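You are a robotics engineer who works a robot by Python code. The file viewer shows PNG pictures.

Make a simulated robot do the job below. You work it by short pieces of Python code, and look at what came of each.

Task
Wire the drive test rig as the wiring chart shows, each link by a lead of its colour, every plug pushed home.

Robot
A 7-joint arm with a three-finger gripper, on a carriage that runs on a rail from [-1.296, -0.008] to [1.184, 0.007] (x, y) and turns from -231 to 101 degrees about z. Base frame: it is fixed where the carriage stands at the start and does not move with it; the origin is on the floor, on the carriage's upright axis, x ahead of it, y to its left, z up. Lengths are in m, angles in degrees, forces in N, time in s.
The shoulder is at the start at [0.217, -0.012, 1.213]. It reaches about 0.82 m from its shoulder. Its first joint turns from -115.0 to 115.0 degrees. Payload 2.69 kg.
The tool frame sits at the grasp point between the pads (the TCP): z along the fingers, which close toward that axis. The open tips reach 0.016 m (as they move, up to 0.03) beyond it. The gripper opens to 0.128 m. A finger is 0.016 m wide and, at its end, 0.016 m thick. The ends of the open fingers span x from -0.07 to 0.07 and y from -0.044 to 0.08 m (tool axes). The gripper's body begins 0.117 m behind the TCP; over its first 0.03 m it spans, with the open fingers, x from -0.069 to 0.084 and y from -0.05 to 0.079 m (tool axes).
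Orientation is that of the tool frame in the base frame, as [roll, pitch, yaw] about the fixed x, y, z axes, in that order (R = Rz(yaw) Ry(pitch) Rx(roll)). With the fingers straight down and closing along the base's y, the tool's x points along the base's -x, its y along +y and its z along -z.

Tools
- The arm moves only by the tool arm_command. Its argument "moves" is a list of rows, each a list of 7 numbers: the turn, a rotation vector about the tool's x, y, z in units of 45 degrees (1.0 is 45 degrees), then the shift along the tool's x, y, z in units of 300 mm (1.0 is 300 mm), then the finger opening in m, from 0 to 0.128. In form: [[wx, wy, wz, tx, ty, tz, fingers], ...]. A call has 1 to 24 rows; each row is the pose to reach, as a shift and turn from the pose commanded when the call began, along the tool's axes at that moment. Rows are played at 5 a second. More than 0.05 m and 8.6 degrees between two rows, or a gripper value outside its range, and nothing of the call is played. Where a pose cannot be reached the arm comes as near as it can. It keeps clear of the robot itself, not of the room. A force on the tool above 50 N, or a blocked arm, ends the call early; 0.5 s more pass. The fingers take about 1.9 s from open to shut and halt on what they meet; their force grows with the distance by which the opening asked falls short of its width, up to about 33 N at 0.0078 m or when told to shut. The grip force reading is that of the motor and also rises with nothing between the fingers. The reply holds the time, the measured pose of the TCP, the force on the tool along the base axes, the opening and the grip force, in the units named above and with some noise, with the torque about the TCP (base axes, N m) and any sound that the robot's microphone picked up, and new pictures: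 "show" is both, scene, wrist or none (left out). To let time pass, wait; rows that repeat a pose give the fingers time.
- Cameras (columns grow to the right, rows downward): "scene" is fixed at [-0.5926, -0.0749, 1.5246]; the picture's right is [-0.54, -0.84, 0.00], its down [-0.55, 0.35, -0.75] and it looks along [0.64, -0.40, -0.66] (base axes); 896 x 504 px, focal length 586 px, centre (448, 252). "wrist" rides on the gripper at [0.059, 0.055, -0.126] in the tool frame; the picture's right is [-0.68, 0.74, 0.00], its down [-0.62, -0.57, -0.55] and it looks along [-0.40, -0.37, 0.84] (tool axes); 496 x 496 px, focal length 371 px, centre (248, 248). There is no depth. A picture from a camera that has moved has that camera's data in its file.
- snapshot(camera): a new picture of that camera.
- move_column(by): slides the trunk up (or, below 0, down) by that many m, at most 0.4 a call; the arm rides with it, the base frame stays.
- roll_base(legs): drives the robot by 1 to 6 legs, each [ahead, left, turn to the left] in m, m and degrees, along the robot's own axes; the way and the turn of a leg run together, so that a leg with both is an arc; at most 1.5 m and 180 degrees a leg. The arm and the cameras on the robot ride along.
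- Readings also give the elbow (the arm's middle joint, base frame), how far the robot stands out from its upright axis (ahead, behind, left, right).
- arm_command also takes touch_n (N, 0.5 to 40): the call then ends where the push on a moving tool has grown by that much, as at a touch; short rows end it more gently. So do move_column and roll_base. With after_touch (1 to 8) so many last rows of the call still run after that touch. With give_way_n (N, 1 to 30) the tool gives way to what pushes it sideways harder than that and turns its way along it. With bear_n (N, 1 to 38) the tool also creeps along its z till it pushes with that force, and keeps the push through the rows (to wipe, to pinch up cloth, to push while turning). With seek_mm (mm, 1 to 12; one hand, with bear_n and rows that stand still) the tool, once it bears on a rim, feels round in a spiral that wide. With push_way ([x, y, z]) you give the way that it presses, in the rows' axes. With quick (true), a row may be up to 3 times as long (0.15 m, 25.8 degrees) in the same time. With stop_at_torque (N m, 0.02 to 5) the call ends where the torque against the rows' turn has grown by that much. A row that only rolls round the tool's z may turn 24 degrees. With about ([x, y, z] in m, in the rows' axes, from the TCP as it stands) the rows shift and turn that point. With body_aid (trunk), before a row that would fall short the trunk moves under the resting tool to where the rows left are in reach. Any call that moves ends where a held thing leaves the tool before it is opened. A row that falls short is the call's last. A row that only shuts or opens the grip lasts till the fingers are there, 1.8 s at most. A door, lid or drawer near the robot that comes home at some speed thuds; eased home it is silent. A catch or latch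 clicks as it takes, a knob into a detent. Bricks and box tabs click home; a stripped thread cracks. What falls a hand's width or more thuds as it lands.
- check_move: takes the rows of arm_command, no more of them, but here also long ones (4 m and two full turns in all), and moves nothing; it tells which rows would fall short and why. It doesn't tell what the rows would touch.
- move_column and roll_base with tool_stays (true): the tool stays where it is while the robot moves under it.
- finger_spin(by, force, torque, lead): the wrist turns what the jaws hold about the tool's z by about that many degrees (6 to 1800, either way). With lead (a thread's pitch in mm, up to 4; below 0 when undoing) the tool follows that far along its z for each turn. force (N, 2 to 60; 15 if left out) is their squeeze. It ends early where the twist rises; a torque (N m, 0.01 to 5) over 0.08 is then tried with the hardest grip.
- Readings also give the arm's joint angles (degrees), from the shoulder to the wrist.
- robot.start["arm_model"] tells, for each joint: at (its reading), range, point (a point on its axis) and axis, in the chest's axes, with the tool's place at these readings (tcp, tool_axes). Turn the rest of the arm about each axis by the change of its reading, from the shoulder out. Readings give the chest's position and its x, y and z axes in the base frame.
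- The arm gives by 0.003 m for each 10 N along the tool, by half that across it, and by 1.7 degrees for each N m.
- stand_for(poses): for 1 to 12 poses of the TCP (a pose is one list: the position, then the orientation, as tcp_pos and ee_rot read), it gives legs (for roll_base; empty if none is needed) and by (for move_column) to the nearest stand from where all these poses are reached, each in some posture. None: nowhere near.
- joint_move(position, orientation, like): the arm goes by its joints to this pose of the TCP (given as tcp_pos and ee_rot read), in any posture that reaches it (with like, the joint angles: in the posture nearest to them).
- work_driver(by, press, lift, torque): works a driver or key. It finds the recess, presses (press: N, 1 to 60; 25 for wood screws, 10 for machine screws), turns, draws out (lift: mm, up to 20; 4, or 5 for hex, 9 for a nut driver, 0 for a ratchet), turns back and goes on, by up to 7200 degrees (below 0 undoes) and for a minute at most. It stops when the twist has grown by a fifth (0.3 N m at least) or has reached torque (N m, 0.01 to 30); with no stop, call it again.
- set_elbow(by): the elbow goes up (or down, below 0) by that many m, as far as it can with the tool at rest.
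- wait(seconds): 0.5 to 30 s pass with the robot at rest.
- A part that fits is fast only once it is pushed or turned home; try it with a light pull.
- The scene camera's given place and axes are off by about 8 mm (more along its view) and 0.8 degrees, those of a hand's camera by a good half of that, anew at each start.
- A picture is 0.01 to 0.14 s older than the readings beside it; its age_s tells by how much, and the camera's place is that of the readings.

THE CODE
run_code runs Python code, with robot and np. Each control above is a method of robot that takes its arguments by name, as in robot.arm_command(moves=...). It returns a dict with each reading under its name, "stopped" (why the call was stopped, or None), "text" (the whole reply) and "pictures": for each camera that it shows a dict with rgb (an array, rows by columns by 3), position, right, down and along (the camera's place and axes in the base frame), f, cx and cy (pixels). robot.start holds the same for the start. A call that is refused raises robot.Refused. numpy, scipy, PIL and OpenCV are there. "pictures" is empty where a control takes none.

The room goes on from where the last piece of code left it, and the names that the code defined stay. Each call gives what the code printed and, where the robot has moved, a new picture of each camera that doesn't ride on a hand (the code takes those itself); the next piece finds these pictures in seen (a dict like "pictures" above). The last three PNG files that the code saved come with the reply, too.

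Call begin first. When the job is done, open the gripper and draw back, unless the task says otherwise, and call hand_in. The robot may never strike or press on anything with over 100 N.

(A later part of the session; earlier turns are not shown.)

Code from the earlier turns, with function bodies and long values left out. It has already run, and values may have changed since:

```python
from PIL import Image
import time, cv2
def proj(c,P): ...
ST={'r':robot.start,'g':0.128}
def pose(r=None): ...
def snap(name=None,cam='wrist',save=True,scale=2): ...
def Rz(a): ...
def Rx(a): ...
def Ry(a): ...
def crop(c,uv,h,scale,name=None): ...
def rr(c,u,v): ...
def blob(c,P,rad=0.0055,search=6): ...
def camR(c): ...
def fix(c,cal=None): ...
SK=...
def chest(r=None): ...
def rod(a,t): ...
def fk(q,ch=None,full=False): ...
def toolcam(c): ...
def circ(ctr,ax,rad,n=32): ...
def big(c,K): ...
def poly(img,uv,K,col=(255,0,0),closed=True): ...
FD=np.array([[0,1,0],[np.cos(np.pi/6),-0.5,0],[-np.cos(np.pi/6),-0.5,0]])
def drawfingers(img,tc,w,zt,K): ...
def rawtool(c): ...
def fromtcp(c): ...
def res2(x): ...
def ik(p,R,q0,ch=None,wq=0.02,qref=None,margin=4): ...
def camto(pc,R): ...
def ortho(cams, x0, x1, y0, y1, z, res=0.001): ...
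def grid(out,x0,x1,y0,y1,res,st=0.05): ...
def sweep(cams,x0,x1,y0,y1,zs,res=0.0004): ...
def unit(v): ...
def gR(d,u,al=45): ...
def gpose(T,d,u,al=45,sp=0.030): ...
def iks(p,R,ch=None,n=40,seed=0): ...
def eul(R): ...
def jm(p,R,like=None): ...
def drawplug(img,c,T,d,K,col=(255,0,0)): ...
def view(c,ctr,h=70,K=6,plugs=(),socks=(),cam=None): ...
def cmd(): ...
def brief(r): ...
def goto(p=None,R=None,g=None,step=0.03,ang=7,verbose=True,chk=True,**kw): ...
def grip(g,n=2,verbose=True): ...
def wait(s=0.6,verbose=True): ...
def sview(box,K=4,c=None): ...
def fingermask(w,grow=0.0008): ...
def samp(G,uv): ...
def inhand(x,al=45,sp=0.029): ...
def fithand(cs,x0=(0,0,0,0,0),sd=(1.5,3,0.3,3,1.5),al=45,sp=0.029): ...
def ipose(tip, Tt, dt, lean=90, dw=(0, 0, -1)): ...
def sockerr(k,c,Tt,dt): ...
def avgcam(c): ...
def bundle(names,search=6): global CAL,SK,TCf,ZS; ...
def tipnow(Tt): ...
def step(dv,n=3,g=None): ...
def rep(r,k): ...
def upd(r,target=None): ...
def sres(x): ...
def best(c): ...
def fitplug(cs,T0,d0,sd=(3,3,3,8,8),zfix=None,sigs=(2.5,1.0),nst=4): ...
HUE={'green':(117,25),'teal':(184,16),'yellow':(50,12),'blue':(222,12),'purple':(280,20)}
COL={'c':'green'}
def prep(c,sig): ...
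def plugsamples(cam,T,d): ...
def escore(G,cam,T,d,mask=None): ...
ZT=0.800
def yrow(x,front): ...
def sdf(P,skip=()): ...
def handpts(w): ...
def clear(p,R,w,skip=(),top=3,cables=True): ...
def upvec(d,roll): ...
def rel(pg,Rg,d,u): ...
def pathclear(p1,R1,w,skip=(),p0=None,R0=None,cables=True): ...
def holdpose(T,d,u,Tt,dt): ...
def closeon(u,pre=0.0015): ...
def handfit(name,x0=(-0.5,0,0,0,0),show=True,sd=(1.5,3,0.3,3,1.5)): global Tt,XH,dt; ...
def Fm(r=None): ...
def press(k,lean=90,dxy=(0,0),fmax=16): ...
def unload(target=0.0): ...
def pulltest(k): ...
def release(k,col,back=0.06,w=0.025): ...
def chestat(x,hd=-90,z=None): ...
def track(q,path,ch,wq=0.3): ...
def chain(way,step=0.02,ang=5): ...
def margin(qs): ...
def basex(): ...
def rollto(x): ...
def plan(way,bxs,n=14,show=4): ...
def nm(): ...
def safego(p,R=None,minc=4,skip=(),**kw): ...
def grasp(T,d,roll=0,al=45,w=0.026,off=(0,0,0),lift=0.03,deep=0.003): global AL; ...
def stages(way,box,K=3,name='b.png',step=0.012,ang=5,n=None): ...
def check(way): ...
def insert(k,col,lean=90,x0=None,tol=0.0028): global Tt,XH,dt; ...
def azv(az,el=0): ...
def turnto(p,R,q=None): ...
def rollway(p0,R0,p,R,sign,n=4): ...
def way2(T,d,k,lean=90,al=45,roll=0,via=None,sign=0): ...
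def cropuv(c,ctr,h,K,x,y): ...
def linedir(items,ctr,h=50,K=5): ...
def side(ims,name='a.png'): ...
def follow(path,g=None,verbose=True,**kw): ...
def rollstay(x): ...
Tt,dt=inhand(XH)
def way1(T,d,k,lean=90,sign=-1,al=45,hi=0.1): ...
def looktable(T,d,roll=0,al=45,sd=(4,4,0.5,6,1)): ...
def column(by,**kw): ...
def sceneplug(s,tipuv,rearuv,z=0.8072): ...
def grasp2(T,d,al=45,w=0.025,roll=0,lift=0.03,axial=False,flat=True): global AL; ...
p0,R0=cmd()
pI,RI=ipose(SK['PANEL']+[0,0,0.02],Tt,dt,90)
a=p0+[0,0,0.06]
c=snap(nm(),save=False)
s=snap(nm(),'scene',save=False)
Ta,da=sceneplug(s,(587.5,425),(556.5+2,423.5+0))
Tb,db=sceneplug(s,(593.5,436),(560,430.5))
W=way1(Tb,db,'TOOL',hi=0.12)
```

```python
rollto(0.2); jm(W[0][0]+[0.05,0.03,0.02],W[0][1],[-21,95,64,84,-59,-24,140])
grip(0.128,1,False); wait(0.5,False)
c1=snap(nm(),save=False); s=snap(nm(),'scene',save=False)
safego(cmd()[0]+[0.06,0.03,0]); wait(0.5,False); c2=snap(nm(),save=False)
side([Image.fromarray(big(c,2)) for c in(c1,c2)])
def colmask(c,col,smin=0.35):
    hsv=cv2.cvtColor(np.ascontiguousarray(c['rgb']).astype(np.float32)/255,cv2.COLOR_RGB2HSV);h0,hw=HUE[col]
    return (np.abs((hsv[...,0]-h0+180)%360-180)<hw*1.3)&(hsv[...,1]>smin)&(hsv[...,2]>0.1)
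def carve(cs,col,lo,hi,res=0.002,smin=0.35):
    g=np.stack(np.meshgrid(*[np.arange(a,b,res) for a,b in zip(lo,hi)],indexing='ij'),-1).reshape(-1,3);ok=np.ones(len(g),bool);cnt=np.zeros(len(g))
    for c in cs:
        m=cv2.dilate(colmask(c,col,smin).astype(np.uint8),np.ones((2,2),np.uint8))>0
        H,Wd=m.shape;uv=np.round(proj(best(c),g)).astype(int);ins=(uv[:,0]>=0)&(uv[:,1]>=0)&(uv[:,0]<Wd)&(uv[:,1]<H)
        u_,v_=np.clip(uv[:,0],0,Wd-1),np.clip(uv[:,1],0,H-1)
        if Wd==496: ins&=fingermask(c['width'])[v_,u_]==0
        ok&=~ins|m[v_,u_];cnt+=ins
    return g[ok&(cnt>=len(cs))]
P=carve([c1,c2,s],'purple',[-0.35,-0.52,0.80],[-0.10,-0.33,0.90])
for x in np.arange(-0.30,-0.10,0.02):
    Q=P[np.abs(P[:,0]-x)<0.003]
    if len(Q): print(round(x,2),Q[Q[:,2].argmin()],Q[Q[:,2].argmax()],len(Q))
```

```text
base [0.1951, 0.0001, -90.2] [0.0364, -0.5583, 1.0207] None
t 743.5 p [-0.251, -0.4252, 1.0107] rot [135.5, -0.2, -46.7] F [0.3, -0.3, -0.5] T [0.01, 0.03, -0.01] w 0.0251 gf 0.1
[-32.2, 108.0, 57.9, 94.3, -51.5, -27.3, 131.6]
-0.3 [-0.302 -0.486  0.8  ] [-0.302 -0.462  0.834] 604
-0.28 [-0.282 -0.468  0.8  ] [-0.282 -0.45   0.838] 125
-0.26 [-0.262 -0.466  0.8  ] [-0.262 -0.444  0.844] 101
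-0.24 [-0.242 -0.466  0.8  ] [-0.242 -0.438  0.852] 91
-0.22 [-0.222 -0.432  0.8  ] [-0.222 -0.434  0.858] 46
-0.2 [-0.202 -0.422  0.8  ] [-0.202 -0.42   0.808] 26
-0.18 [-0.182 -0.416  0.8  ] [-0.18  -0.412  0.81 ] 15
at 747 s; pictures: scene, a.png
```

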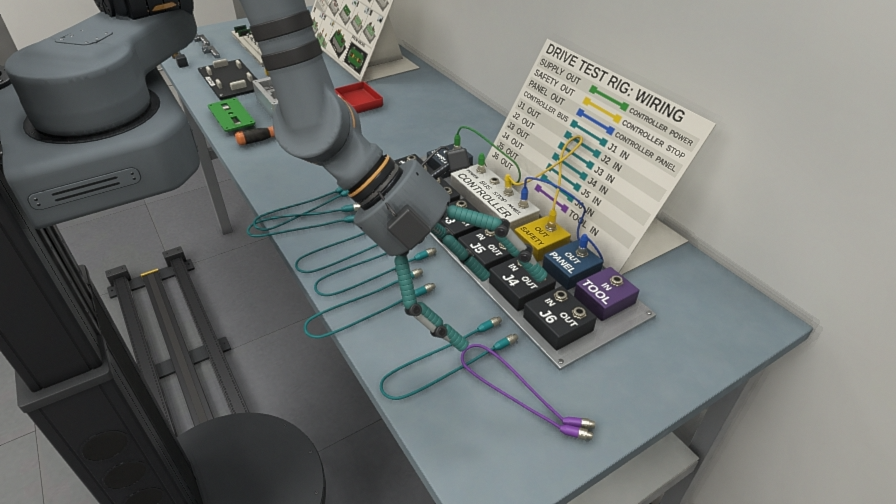

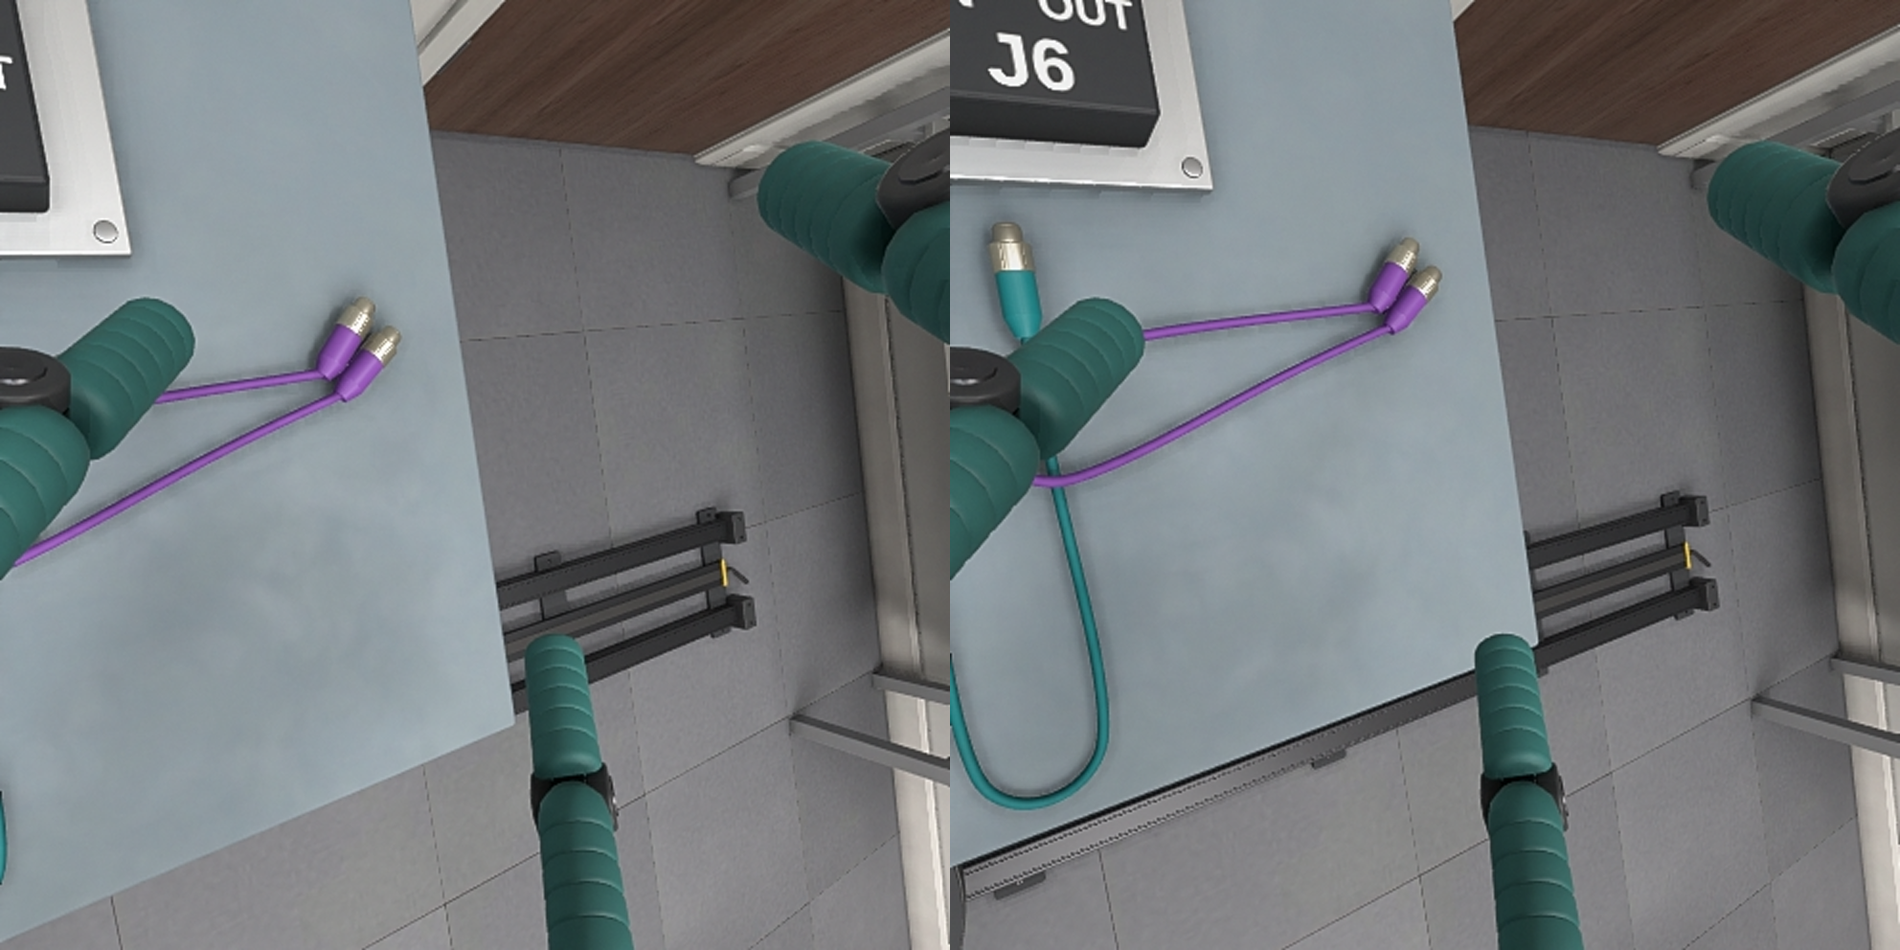

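```python
box=(-0.38,-0.08,-0.54,-0.36)
os_=[grid(ortho([best(c)],*box,0.803,0.0004),*box,0.0004,0.02) for c in(c2,s)]
Image.fromarray(np.vstack(os_)).save('a.png')
```

```text
at 747 s; pictures: a.png
```

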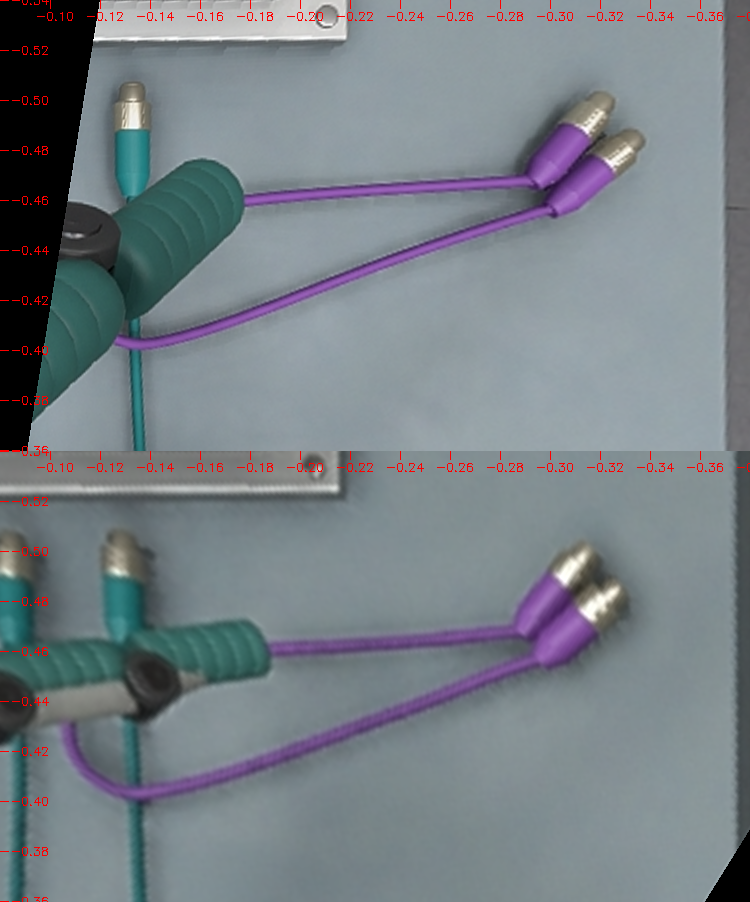

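```python
def pokeR(lean,tilt,finger):
    e=azv(lean);z=-np.sin(np.radians(tilt))*e+np.array([0,0,-np.cos(np.radians(tilt))]);low=np.cos(np.radians(tilt))*e+np.array([0,0,-np.sin(np.radians(tilt))])
    f=FD['ABC'.index(finger)]
    return np.stack([low,np.cross(z,low),z],1)@np.stack([f,np.cross([0,0,1.],f),[0,0,1.]],1).T
def pokeP(xy,R,w,finger,h=0.0008):
    P,Rr,L=handpts(w);m=np.array([l==finger+'tip' for l in L]);Q=P[m]@R.T
    ctr=Q.mean(0);return np.array([xy[0]-ctr[0],xy[1]-ctr[1],ZT+h+0.0023-Q[:,2].min()])
Rk=pokeR(10,28,'B'); wk=0.04
grip(wk,1,False)
pts=[(-0.243,-0.4515),(-0.274,-0.4595),(-0.277,-0.497)]
W_=[(pokeP(pts[0],Rk,wk,'B',0.05),Rk)]+[(pokeP(a,Rk,wk,'B'),Rk) for a in pts]
print(check(W_),[clear(p,R,wk) for p,R in W_[1:]])
```

```text
every row is in reach [[(0.8, 'table', 'Btip'), (62.0, 'plate', 'Akn'), (75.2, 'J6', 'Akn')], [(0.8, 'table', 'Btip'), (64.4, 'plate', 'Bkn'), (83.3, 'J6', 'Bkn')], [(0.8, 'table', 'Btip'), (41.8, 'plate', 'Bkn'), (56.1, 'J6', 'Bkn')]]
at 749 s; pictures: scene
```

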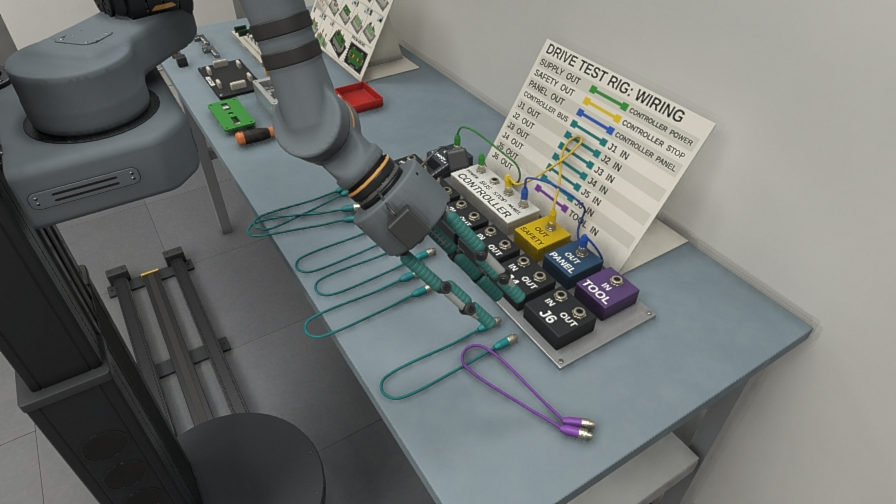

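```python
safego(*W_[0])
r=goto(W_[1][0]+[0,0,-0.003],Rk,step=0.004,touch_n=2.5,verbose=False)
zt_=cmd()[0][2]+0.0005; print(zt_,W_[1][0][2])
ss=[sview((470,330,630,460),4)]
for p,R in W_[2:]:
    goto([p[0],p[1],zt_],R,step=0.004,touch_n=4,verbose=False); wait(0.5,False); ss.append(sview((470,330,630,460),4))
safego(cmd()[0]+[0.02,0.02,0.10]); wait(0.5,False)
s=snap(nm(),'scene',save=False)
side(ss,'b.png')
Image.fromarray(grid(ortho([best(s)],*box,0.807,0.0004),*box,0.0004,0.02)).save('a.png')
```

```text
touch: stopped in row 13: the force on the tool changed by as much  [-0.2526, -0.4542, 0.8437]
0.8442 0.842789829700731
at 761 s; pictures: scene, b.png, a.png
```

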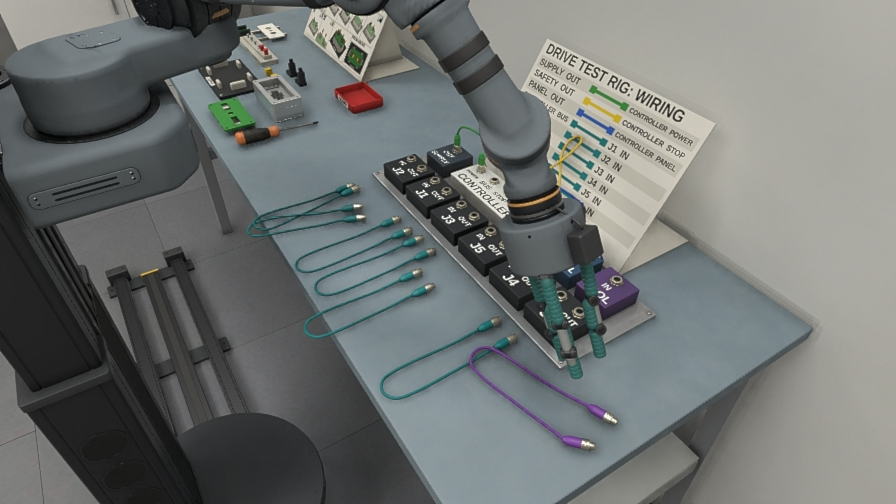

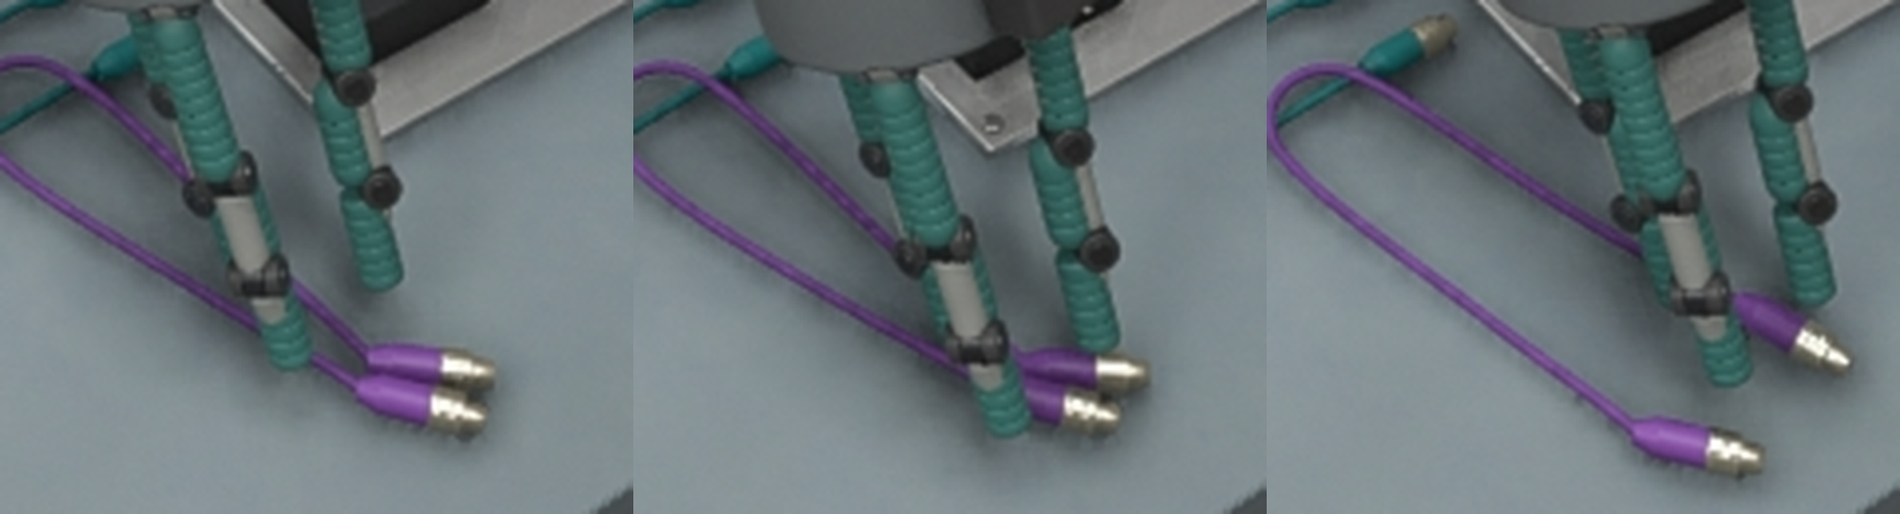

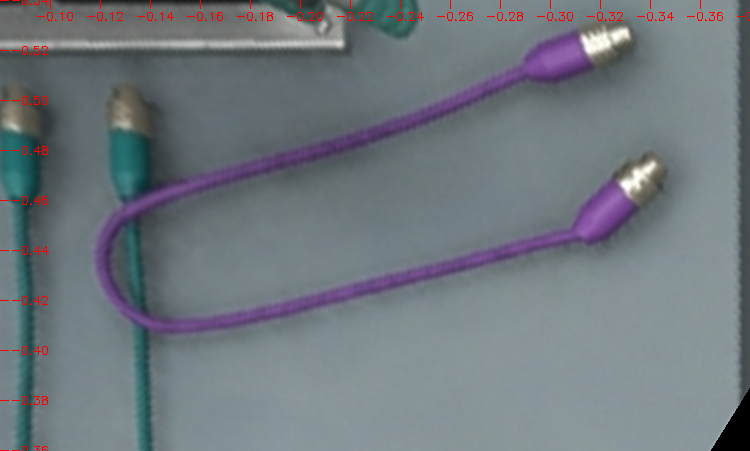

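```python
T,d=fitplug([s],[-0.3425,-0.4755,0.8072],azv(-136),sd=(2,2,0.3,5,1),sigs=(1.2,0.8))
T[2]=0.8072;d=unit([d[0],d[1],0])
W=way1(T,d,'TOOL',hi=0.12)
safego(cmd()[0]+[0,0,0.05])
turnto(*W[0]); print(ST['r']['joint angles'],check(W[1:]))
T,d=looktable(T,d)
ok,T,d=grasp2(T,d)
if ok:
    p0,R0=cmd(); stages([(p0+[0.02,0,0.04],R0)],(440,270,680,480),K=4)
```

```text
fit [-0.3432 -0.4756  0.8071] [-0.7186 -0.6954 -0.0036] az -135.9 el -0.2 [ 0.6  0.4 -0.  -0.1 -0.2] 135
[15.3, 58.1, 57.7, 110.9, -23.8, -41.1, 109.9] every row is in reach
fit [-0.3441 -0.4762  0.8071] [-0.7445 -0.6677  0.0002] az -138.1 el 0.0 [ 1.1 -0.6 -0.1  2.2  0. ] 162
fit [-0.3444 -0.4762  0.8072] [-0.7469 -0.6649  0.0024] az -138.3 el 0.1 [0.2 0.2 0.1 0.2 0.1] 137
fit [-0.3438 -0.4759  0.8072] [-0.737  -0.6759 -0.0001] az -137.5 el -0.0 [-0.7  0.1 -0.  -0.9 -0. ] 124
cage [ 4.  -1.3 -0.2] moved 0.7 mm 0.9 deg
  touch: stopped in row 4: the force on the tool changed by as much a [-0.3143, -0.4493, 0.8334]
t 780.2 p [-0.3142, -0.4472, 0.8319] rot [135.0, -0.2, -48.5] F [0.07, -0.24, 2.47] T [-0.04, 0.03, 0.01] w 0.0165 gf 25.5
rel [ 2.5  0.3 -0. ] [ 1.  -1.2 -1.5]
inhand [-0.88  0.72  0.03  0.47  0.22] 114 w 0.0165
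at 786 s; pictures: scene, a.png, b.png
```

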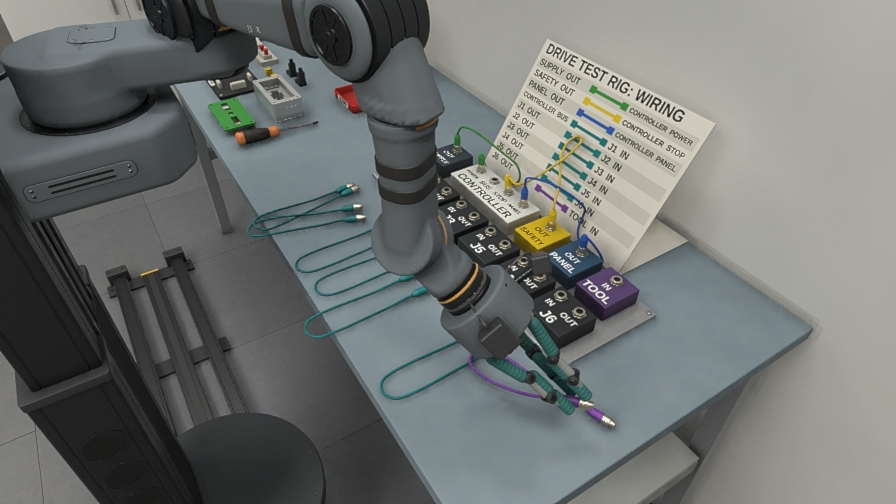

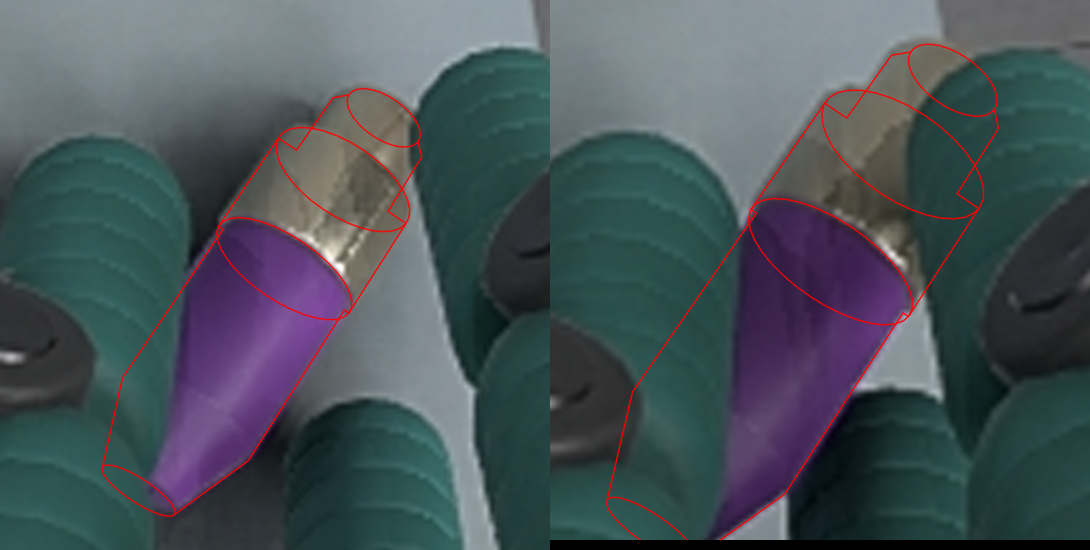

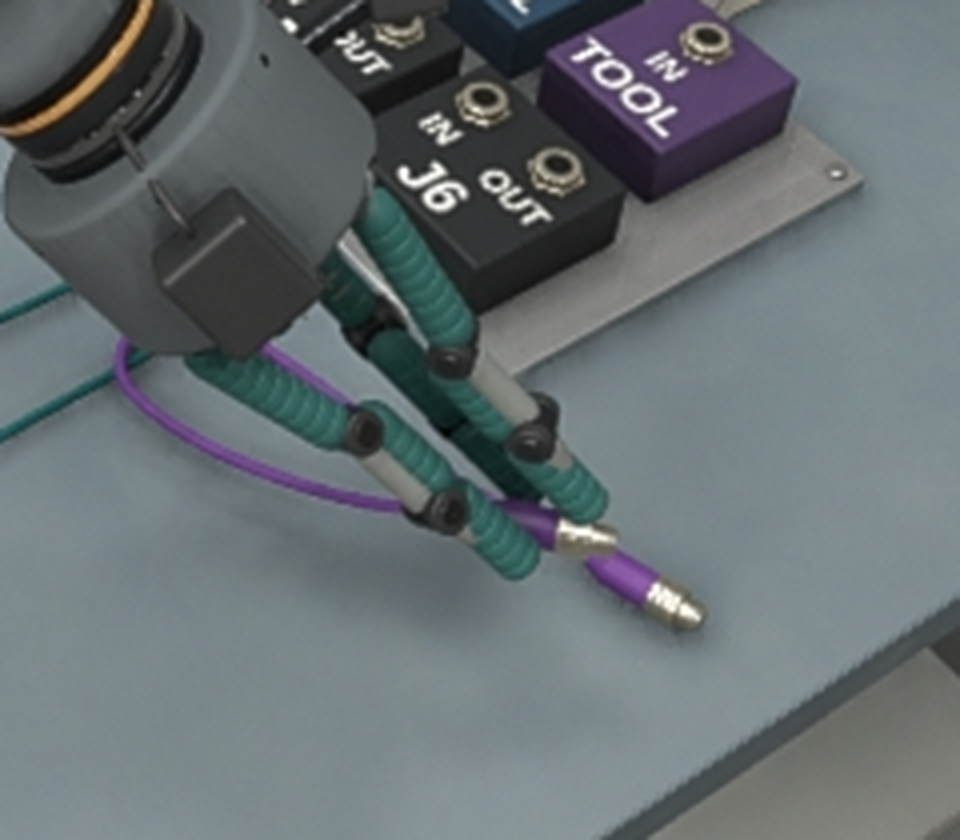

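```python
p0,R0=cmd(); print(p0)
stages([([-0.26,-0.44,0.98],R0),([-0.22,-0.43,1.06],R0),([-0.20,-0.43,1.13],R0)],(420,150,680,480),K=2,step=0.008)
print(ST['r']['joint angles'])
```

```text
[-0.2939 -0.4487  0.9005]
[3.9, 67.1, 23.3, 138.0, -26.4, -32.9, 113.5]
at 798 s; pictures: scene, b.png
```

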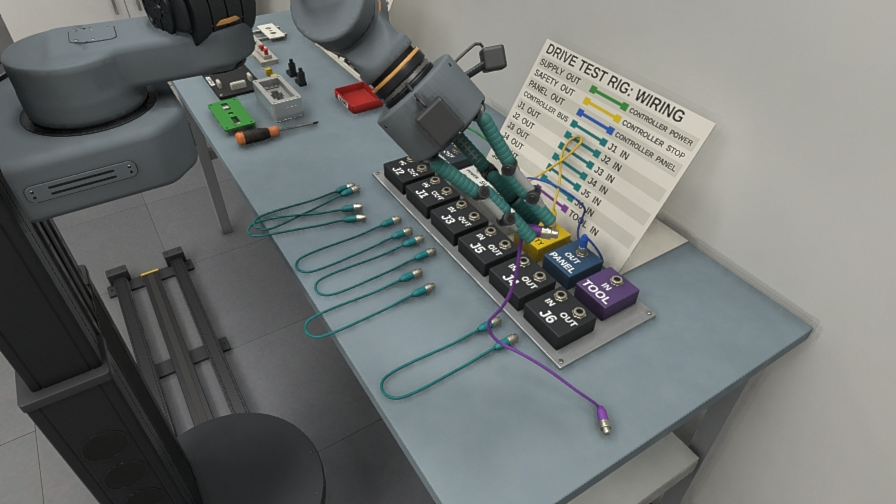

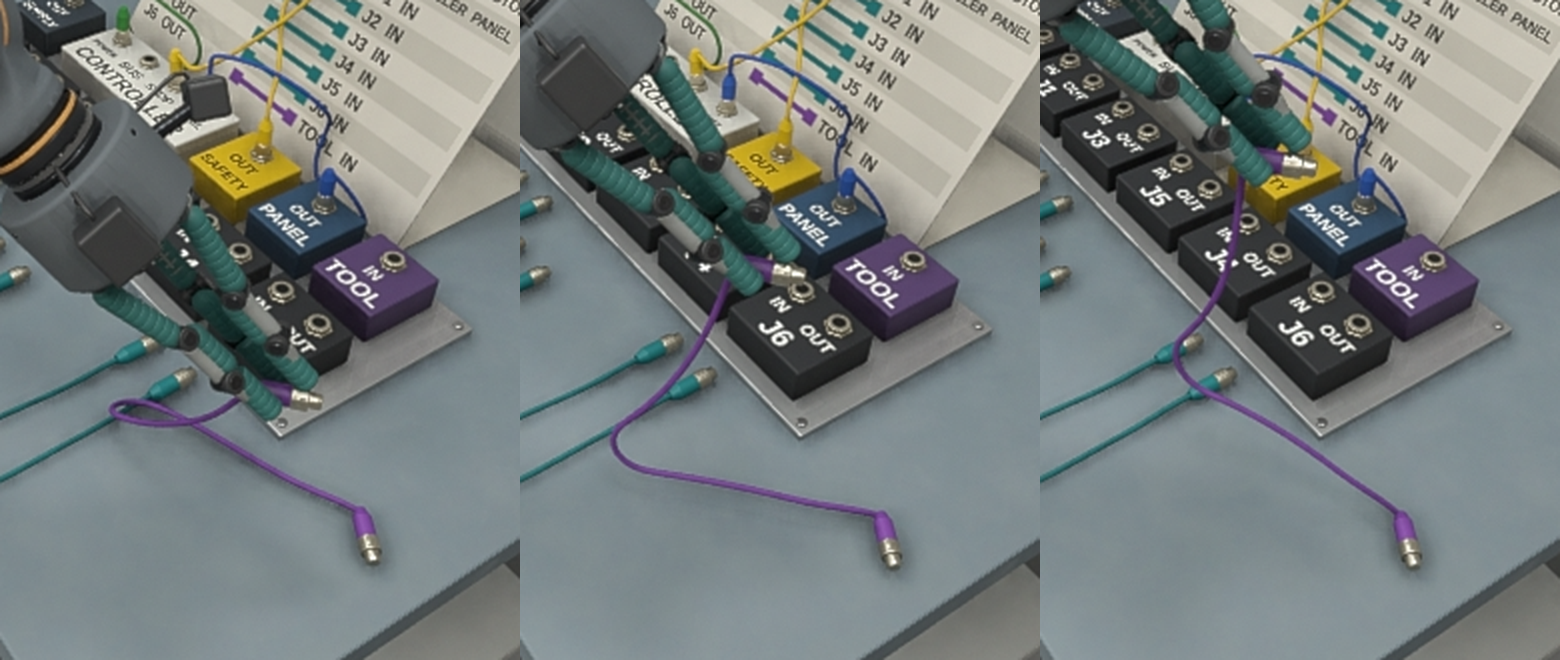

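```python
p0,R0=cmd()
pI,RI=ipose(SK['TOOL']+[0,0,0.02],Tt,dt,90)
W=rollway(p0,R0,[-0.17,-0.56,1.04],RI,-1,n=3)+[([-0.15,-0.63,0.98],RI),(pI+[0,0,0.025],RI),(pI,RI)]
stages(W,(470,160,720,460),K=2,step=0.008,ang=4)
c=snap(nm(),save=False); Image.fromarray(big(c,2)).save('a.png')
```

```text
at 825 s; pictures: scene, b.png, a.png
```

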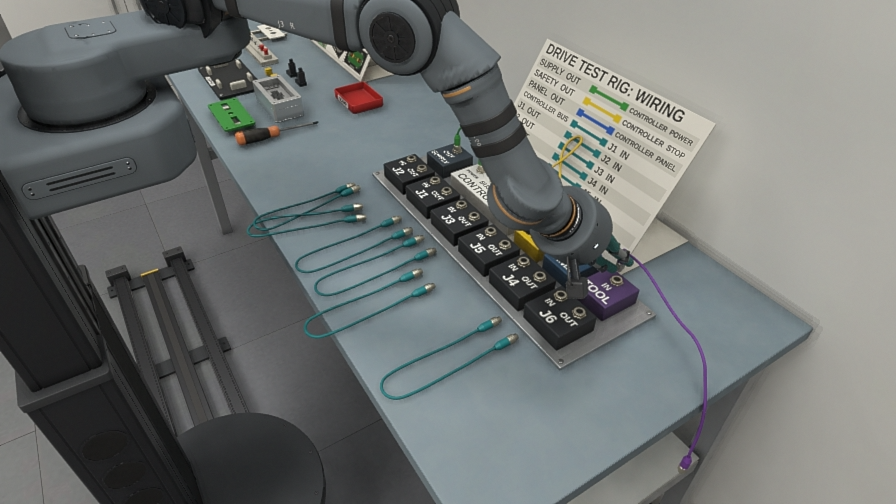

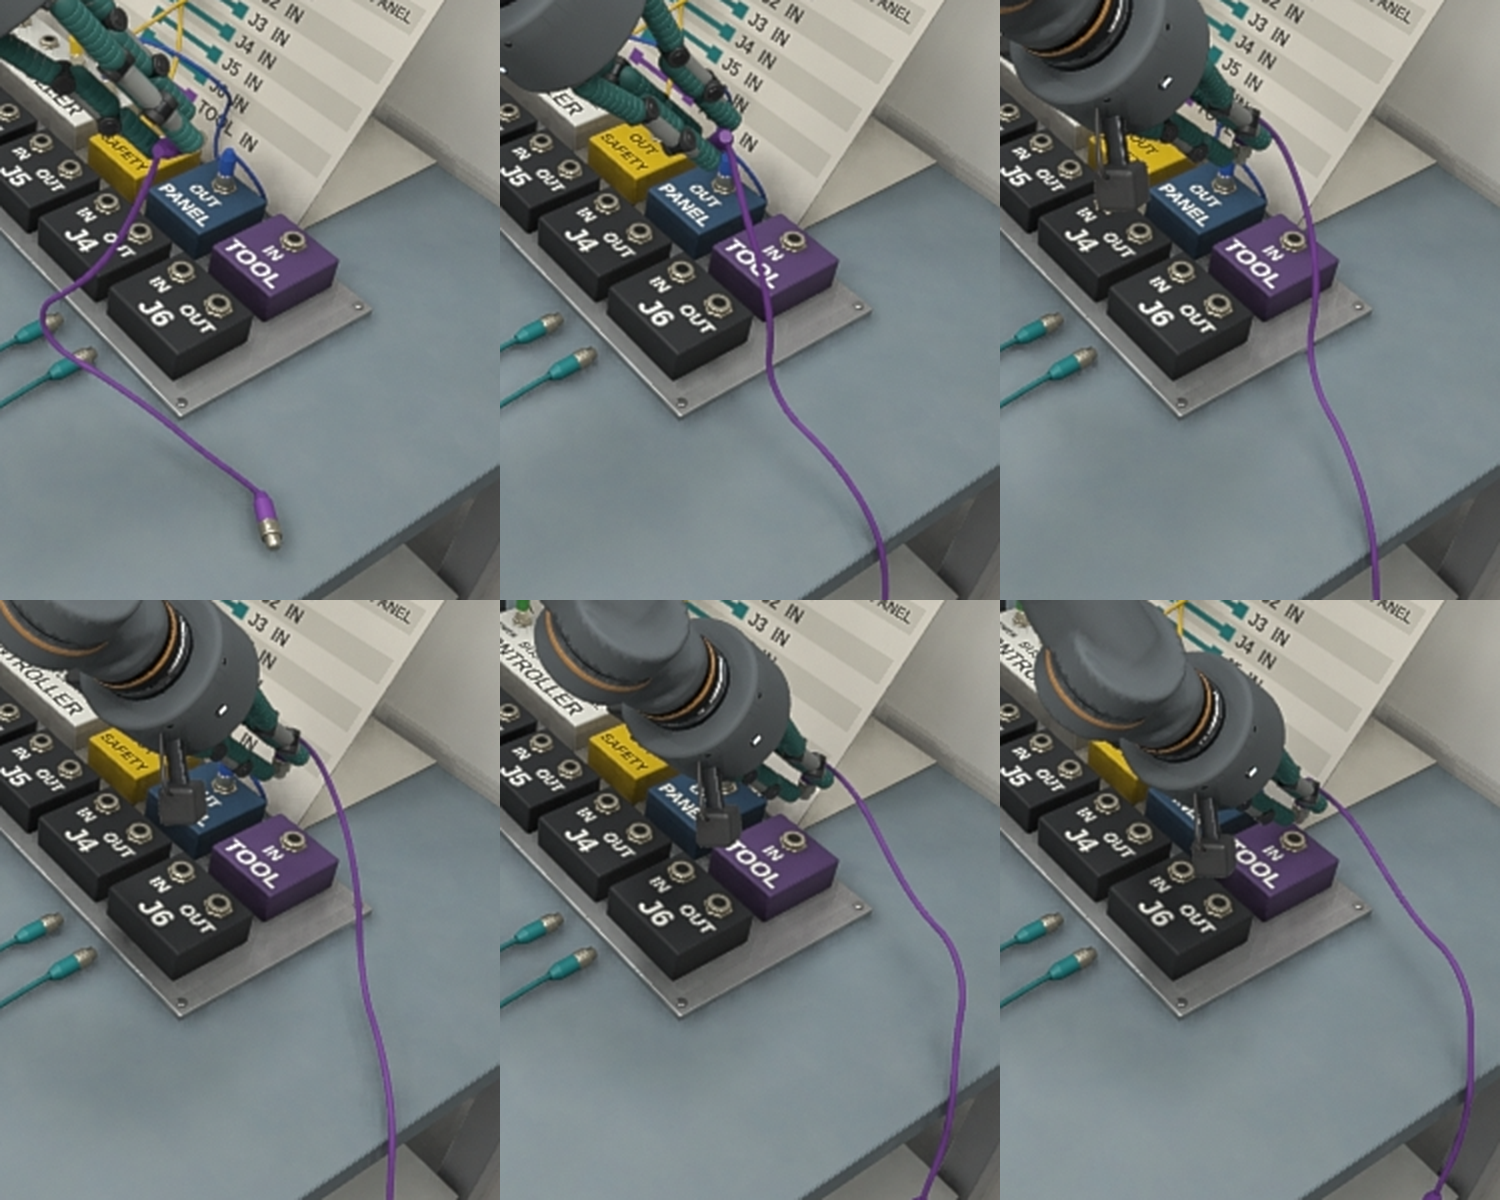

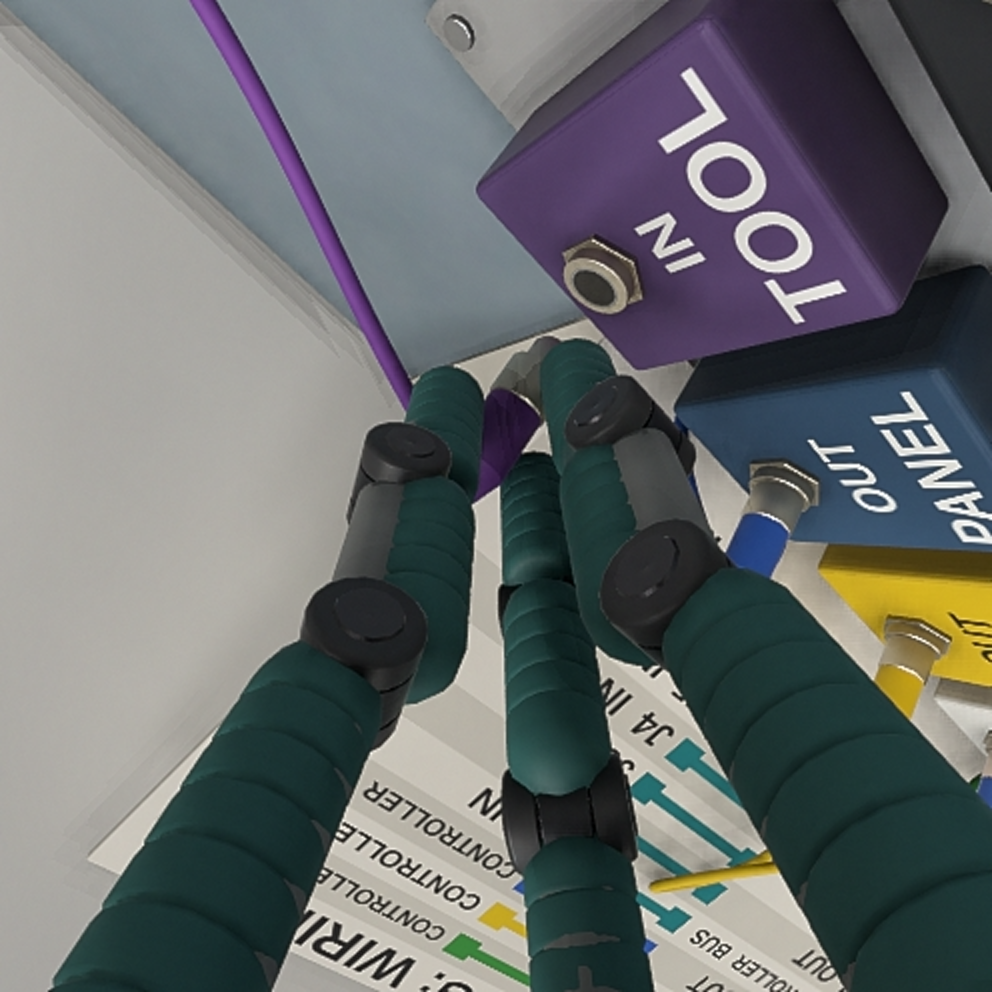

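```python
W=[([-0.16,-0.64,1.02],RI),([-0.18,-0.58,1.12],RI),([-0.18,-0.53,1.19],RI)]
print(check(W))
ss=[]
for p,R in W:
    r=goto(p,R,step=0.006,touch_n=3,verbose=False); wait(0.7,False); ss.append(sview((470,100,740,500),2))
    if r['stopped']: break
side(ss,'b.png'); print(ST['r']['joint angles'])
```

```text
every row is in reach
[8.3, 63.8, 30.8, 100.0, -103.6, -60.3, -6.1]
at 844 s; pictures: scene, b.png
```

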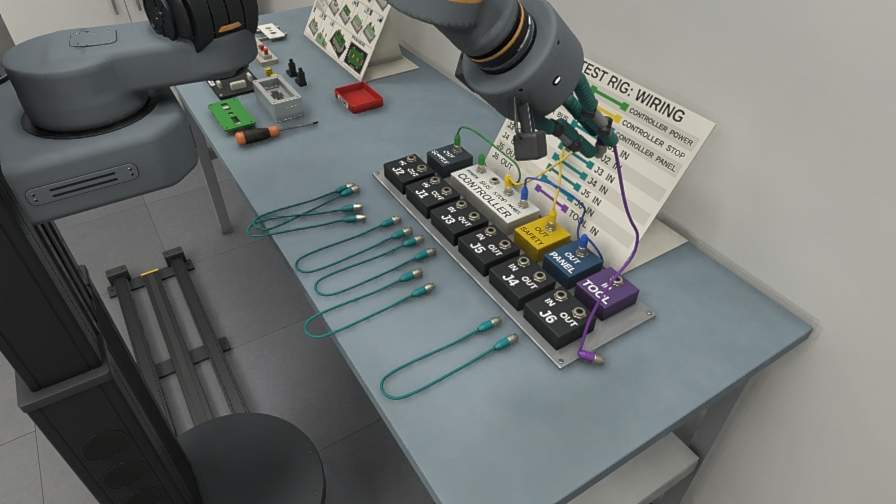

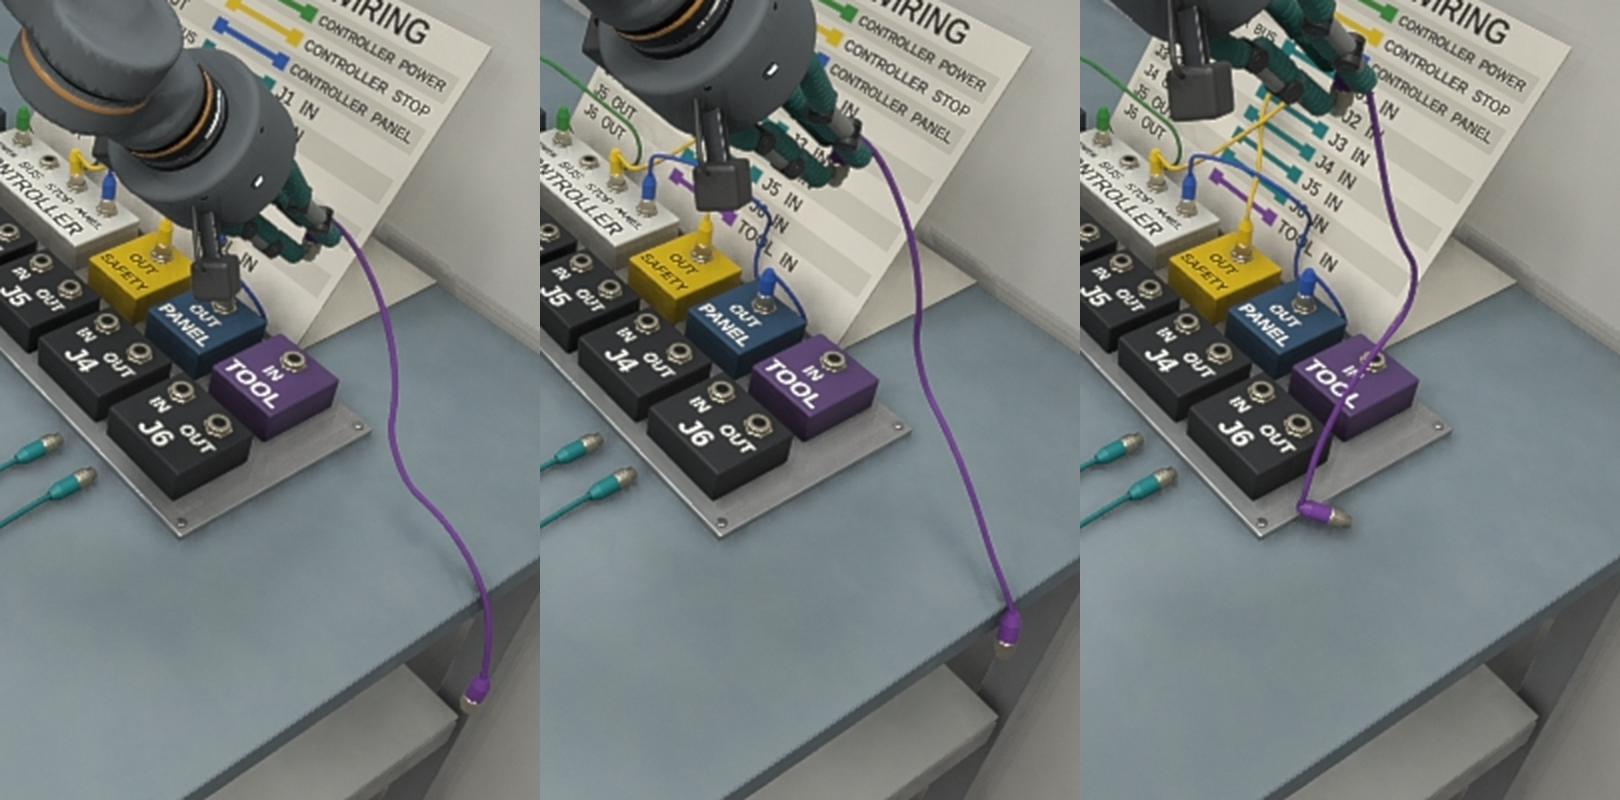

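```python
W=[([-0.19,-0.50,1.25],RI),([-0.22,-0.33,1.24],RI)]
stages(W,(370,0,720,500),K=1,step=0.006)
wait(4,False)
W=[([-0.22,-0.35,1.20],RI),([-0.22,-0.42,1.175],RI),([-0.21,-0.50,1.145],RI),([-0.19,-0.58,1.09],RI),([-0.165,-0.64,1.01],RI),(pI+[0,0,0.02],RI)]
stages(W,(430,130,720,470),K=2,step=0.006,name='a.png')
```

```text
at 886 s; pictures: scene, b.png, a.png
```

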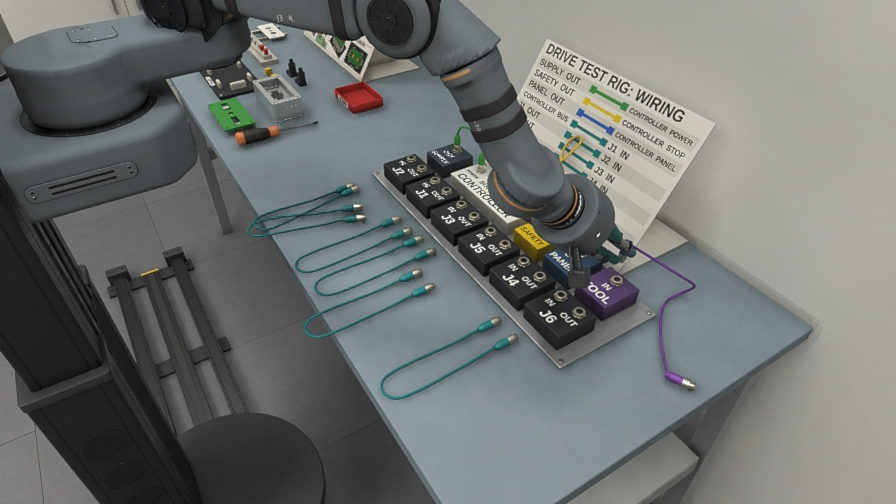

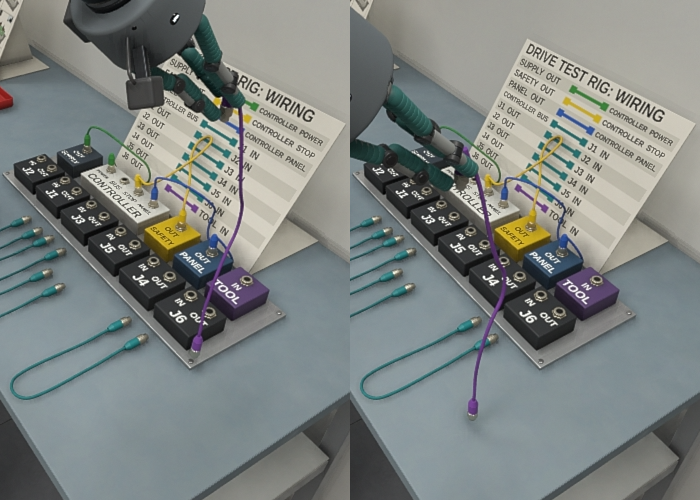

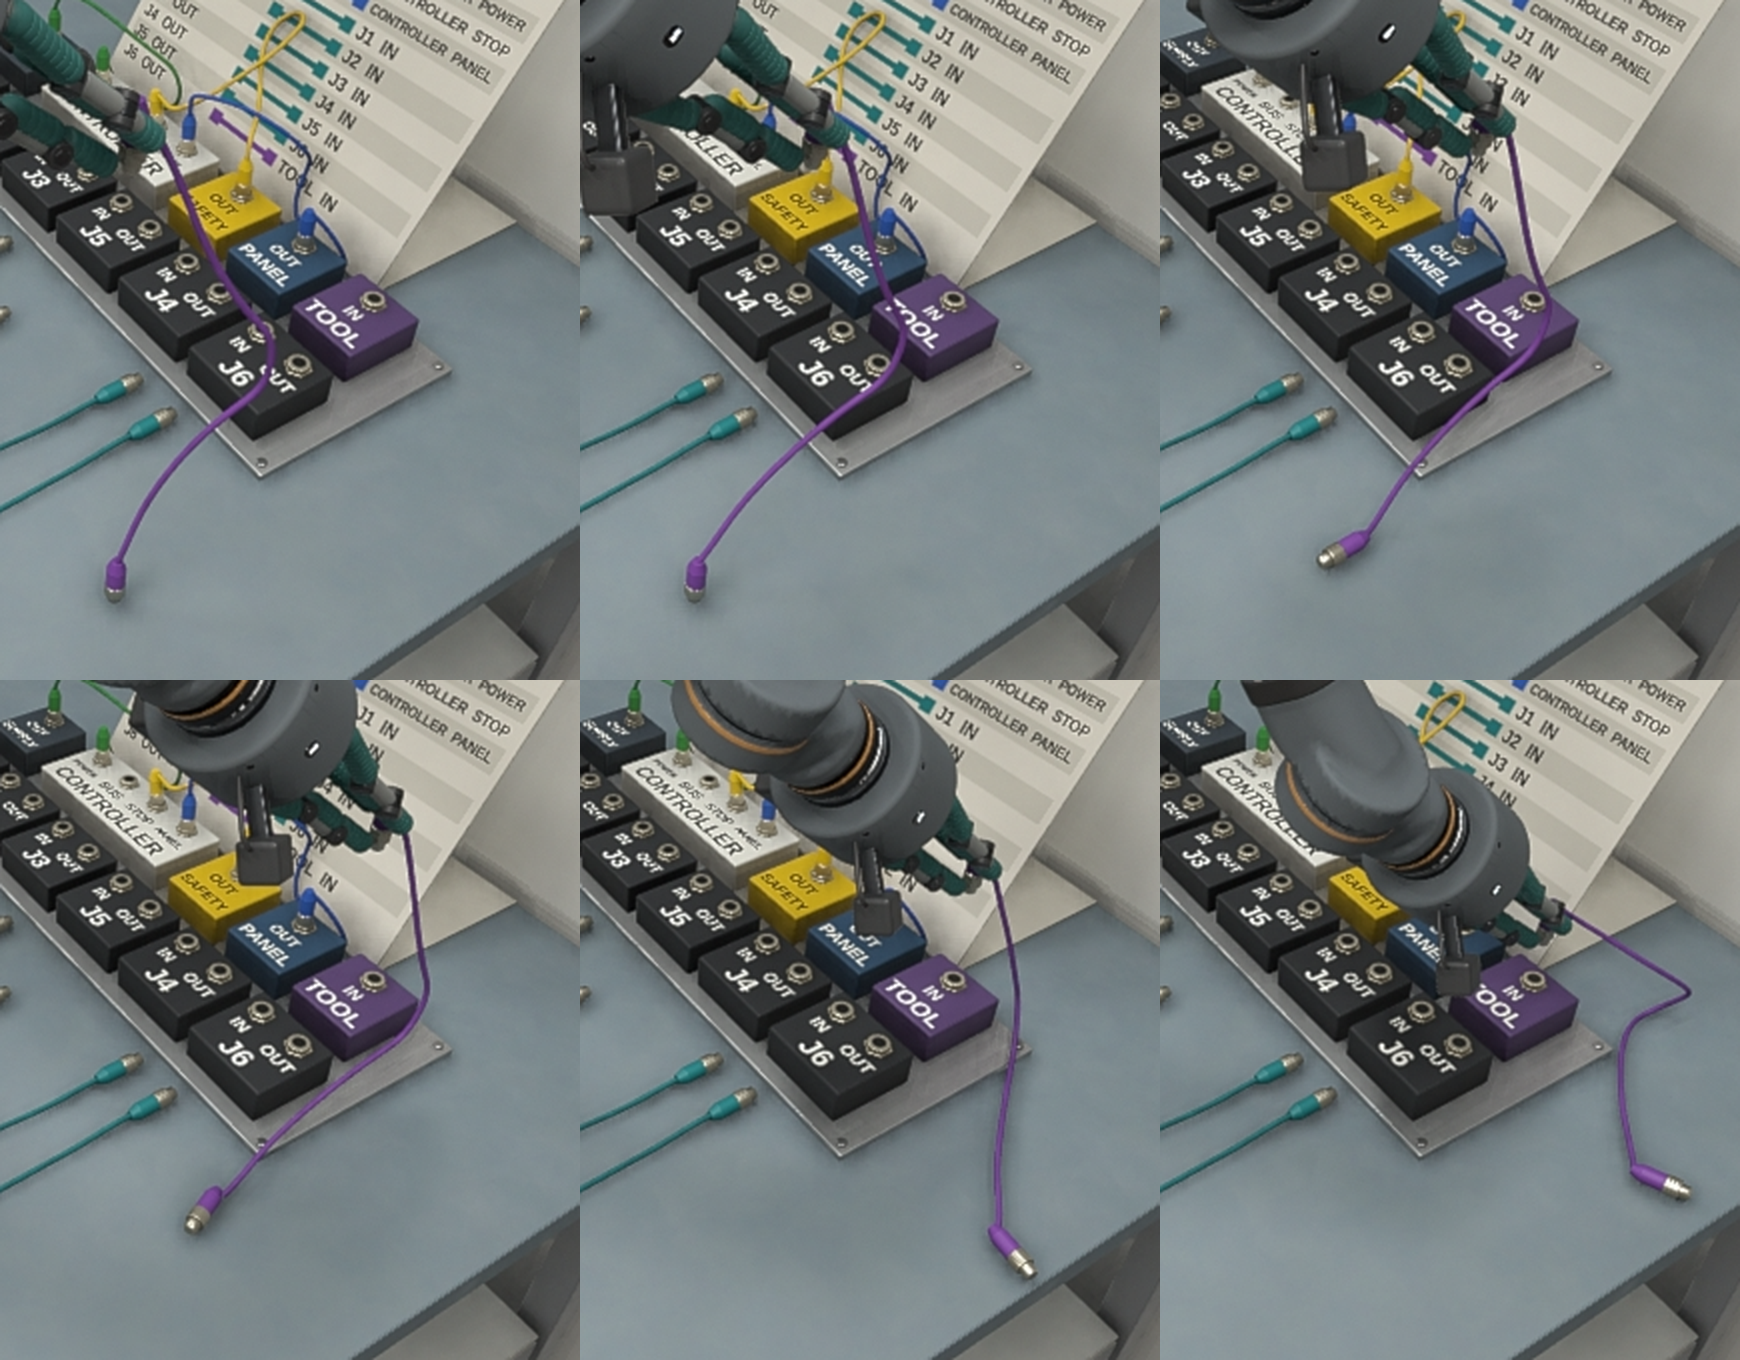

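```python
print(pose()[0].round(4), pI.round(4))
r=safego(pI,RI,step=0.008); wait(0.5,False)
s=snap(nm(),'scene',save=False)
sview((520,200,860,480),3,s).save('b.png')
print(Fm(ST['r']))
```

```text
[-0.1467 -0.6726  0.9294] [-0.1469 -0.673   0.9096]
[ 0.02  0.08 -0.15]
at 890 s; pictures: scene, b.png
```

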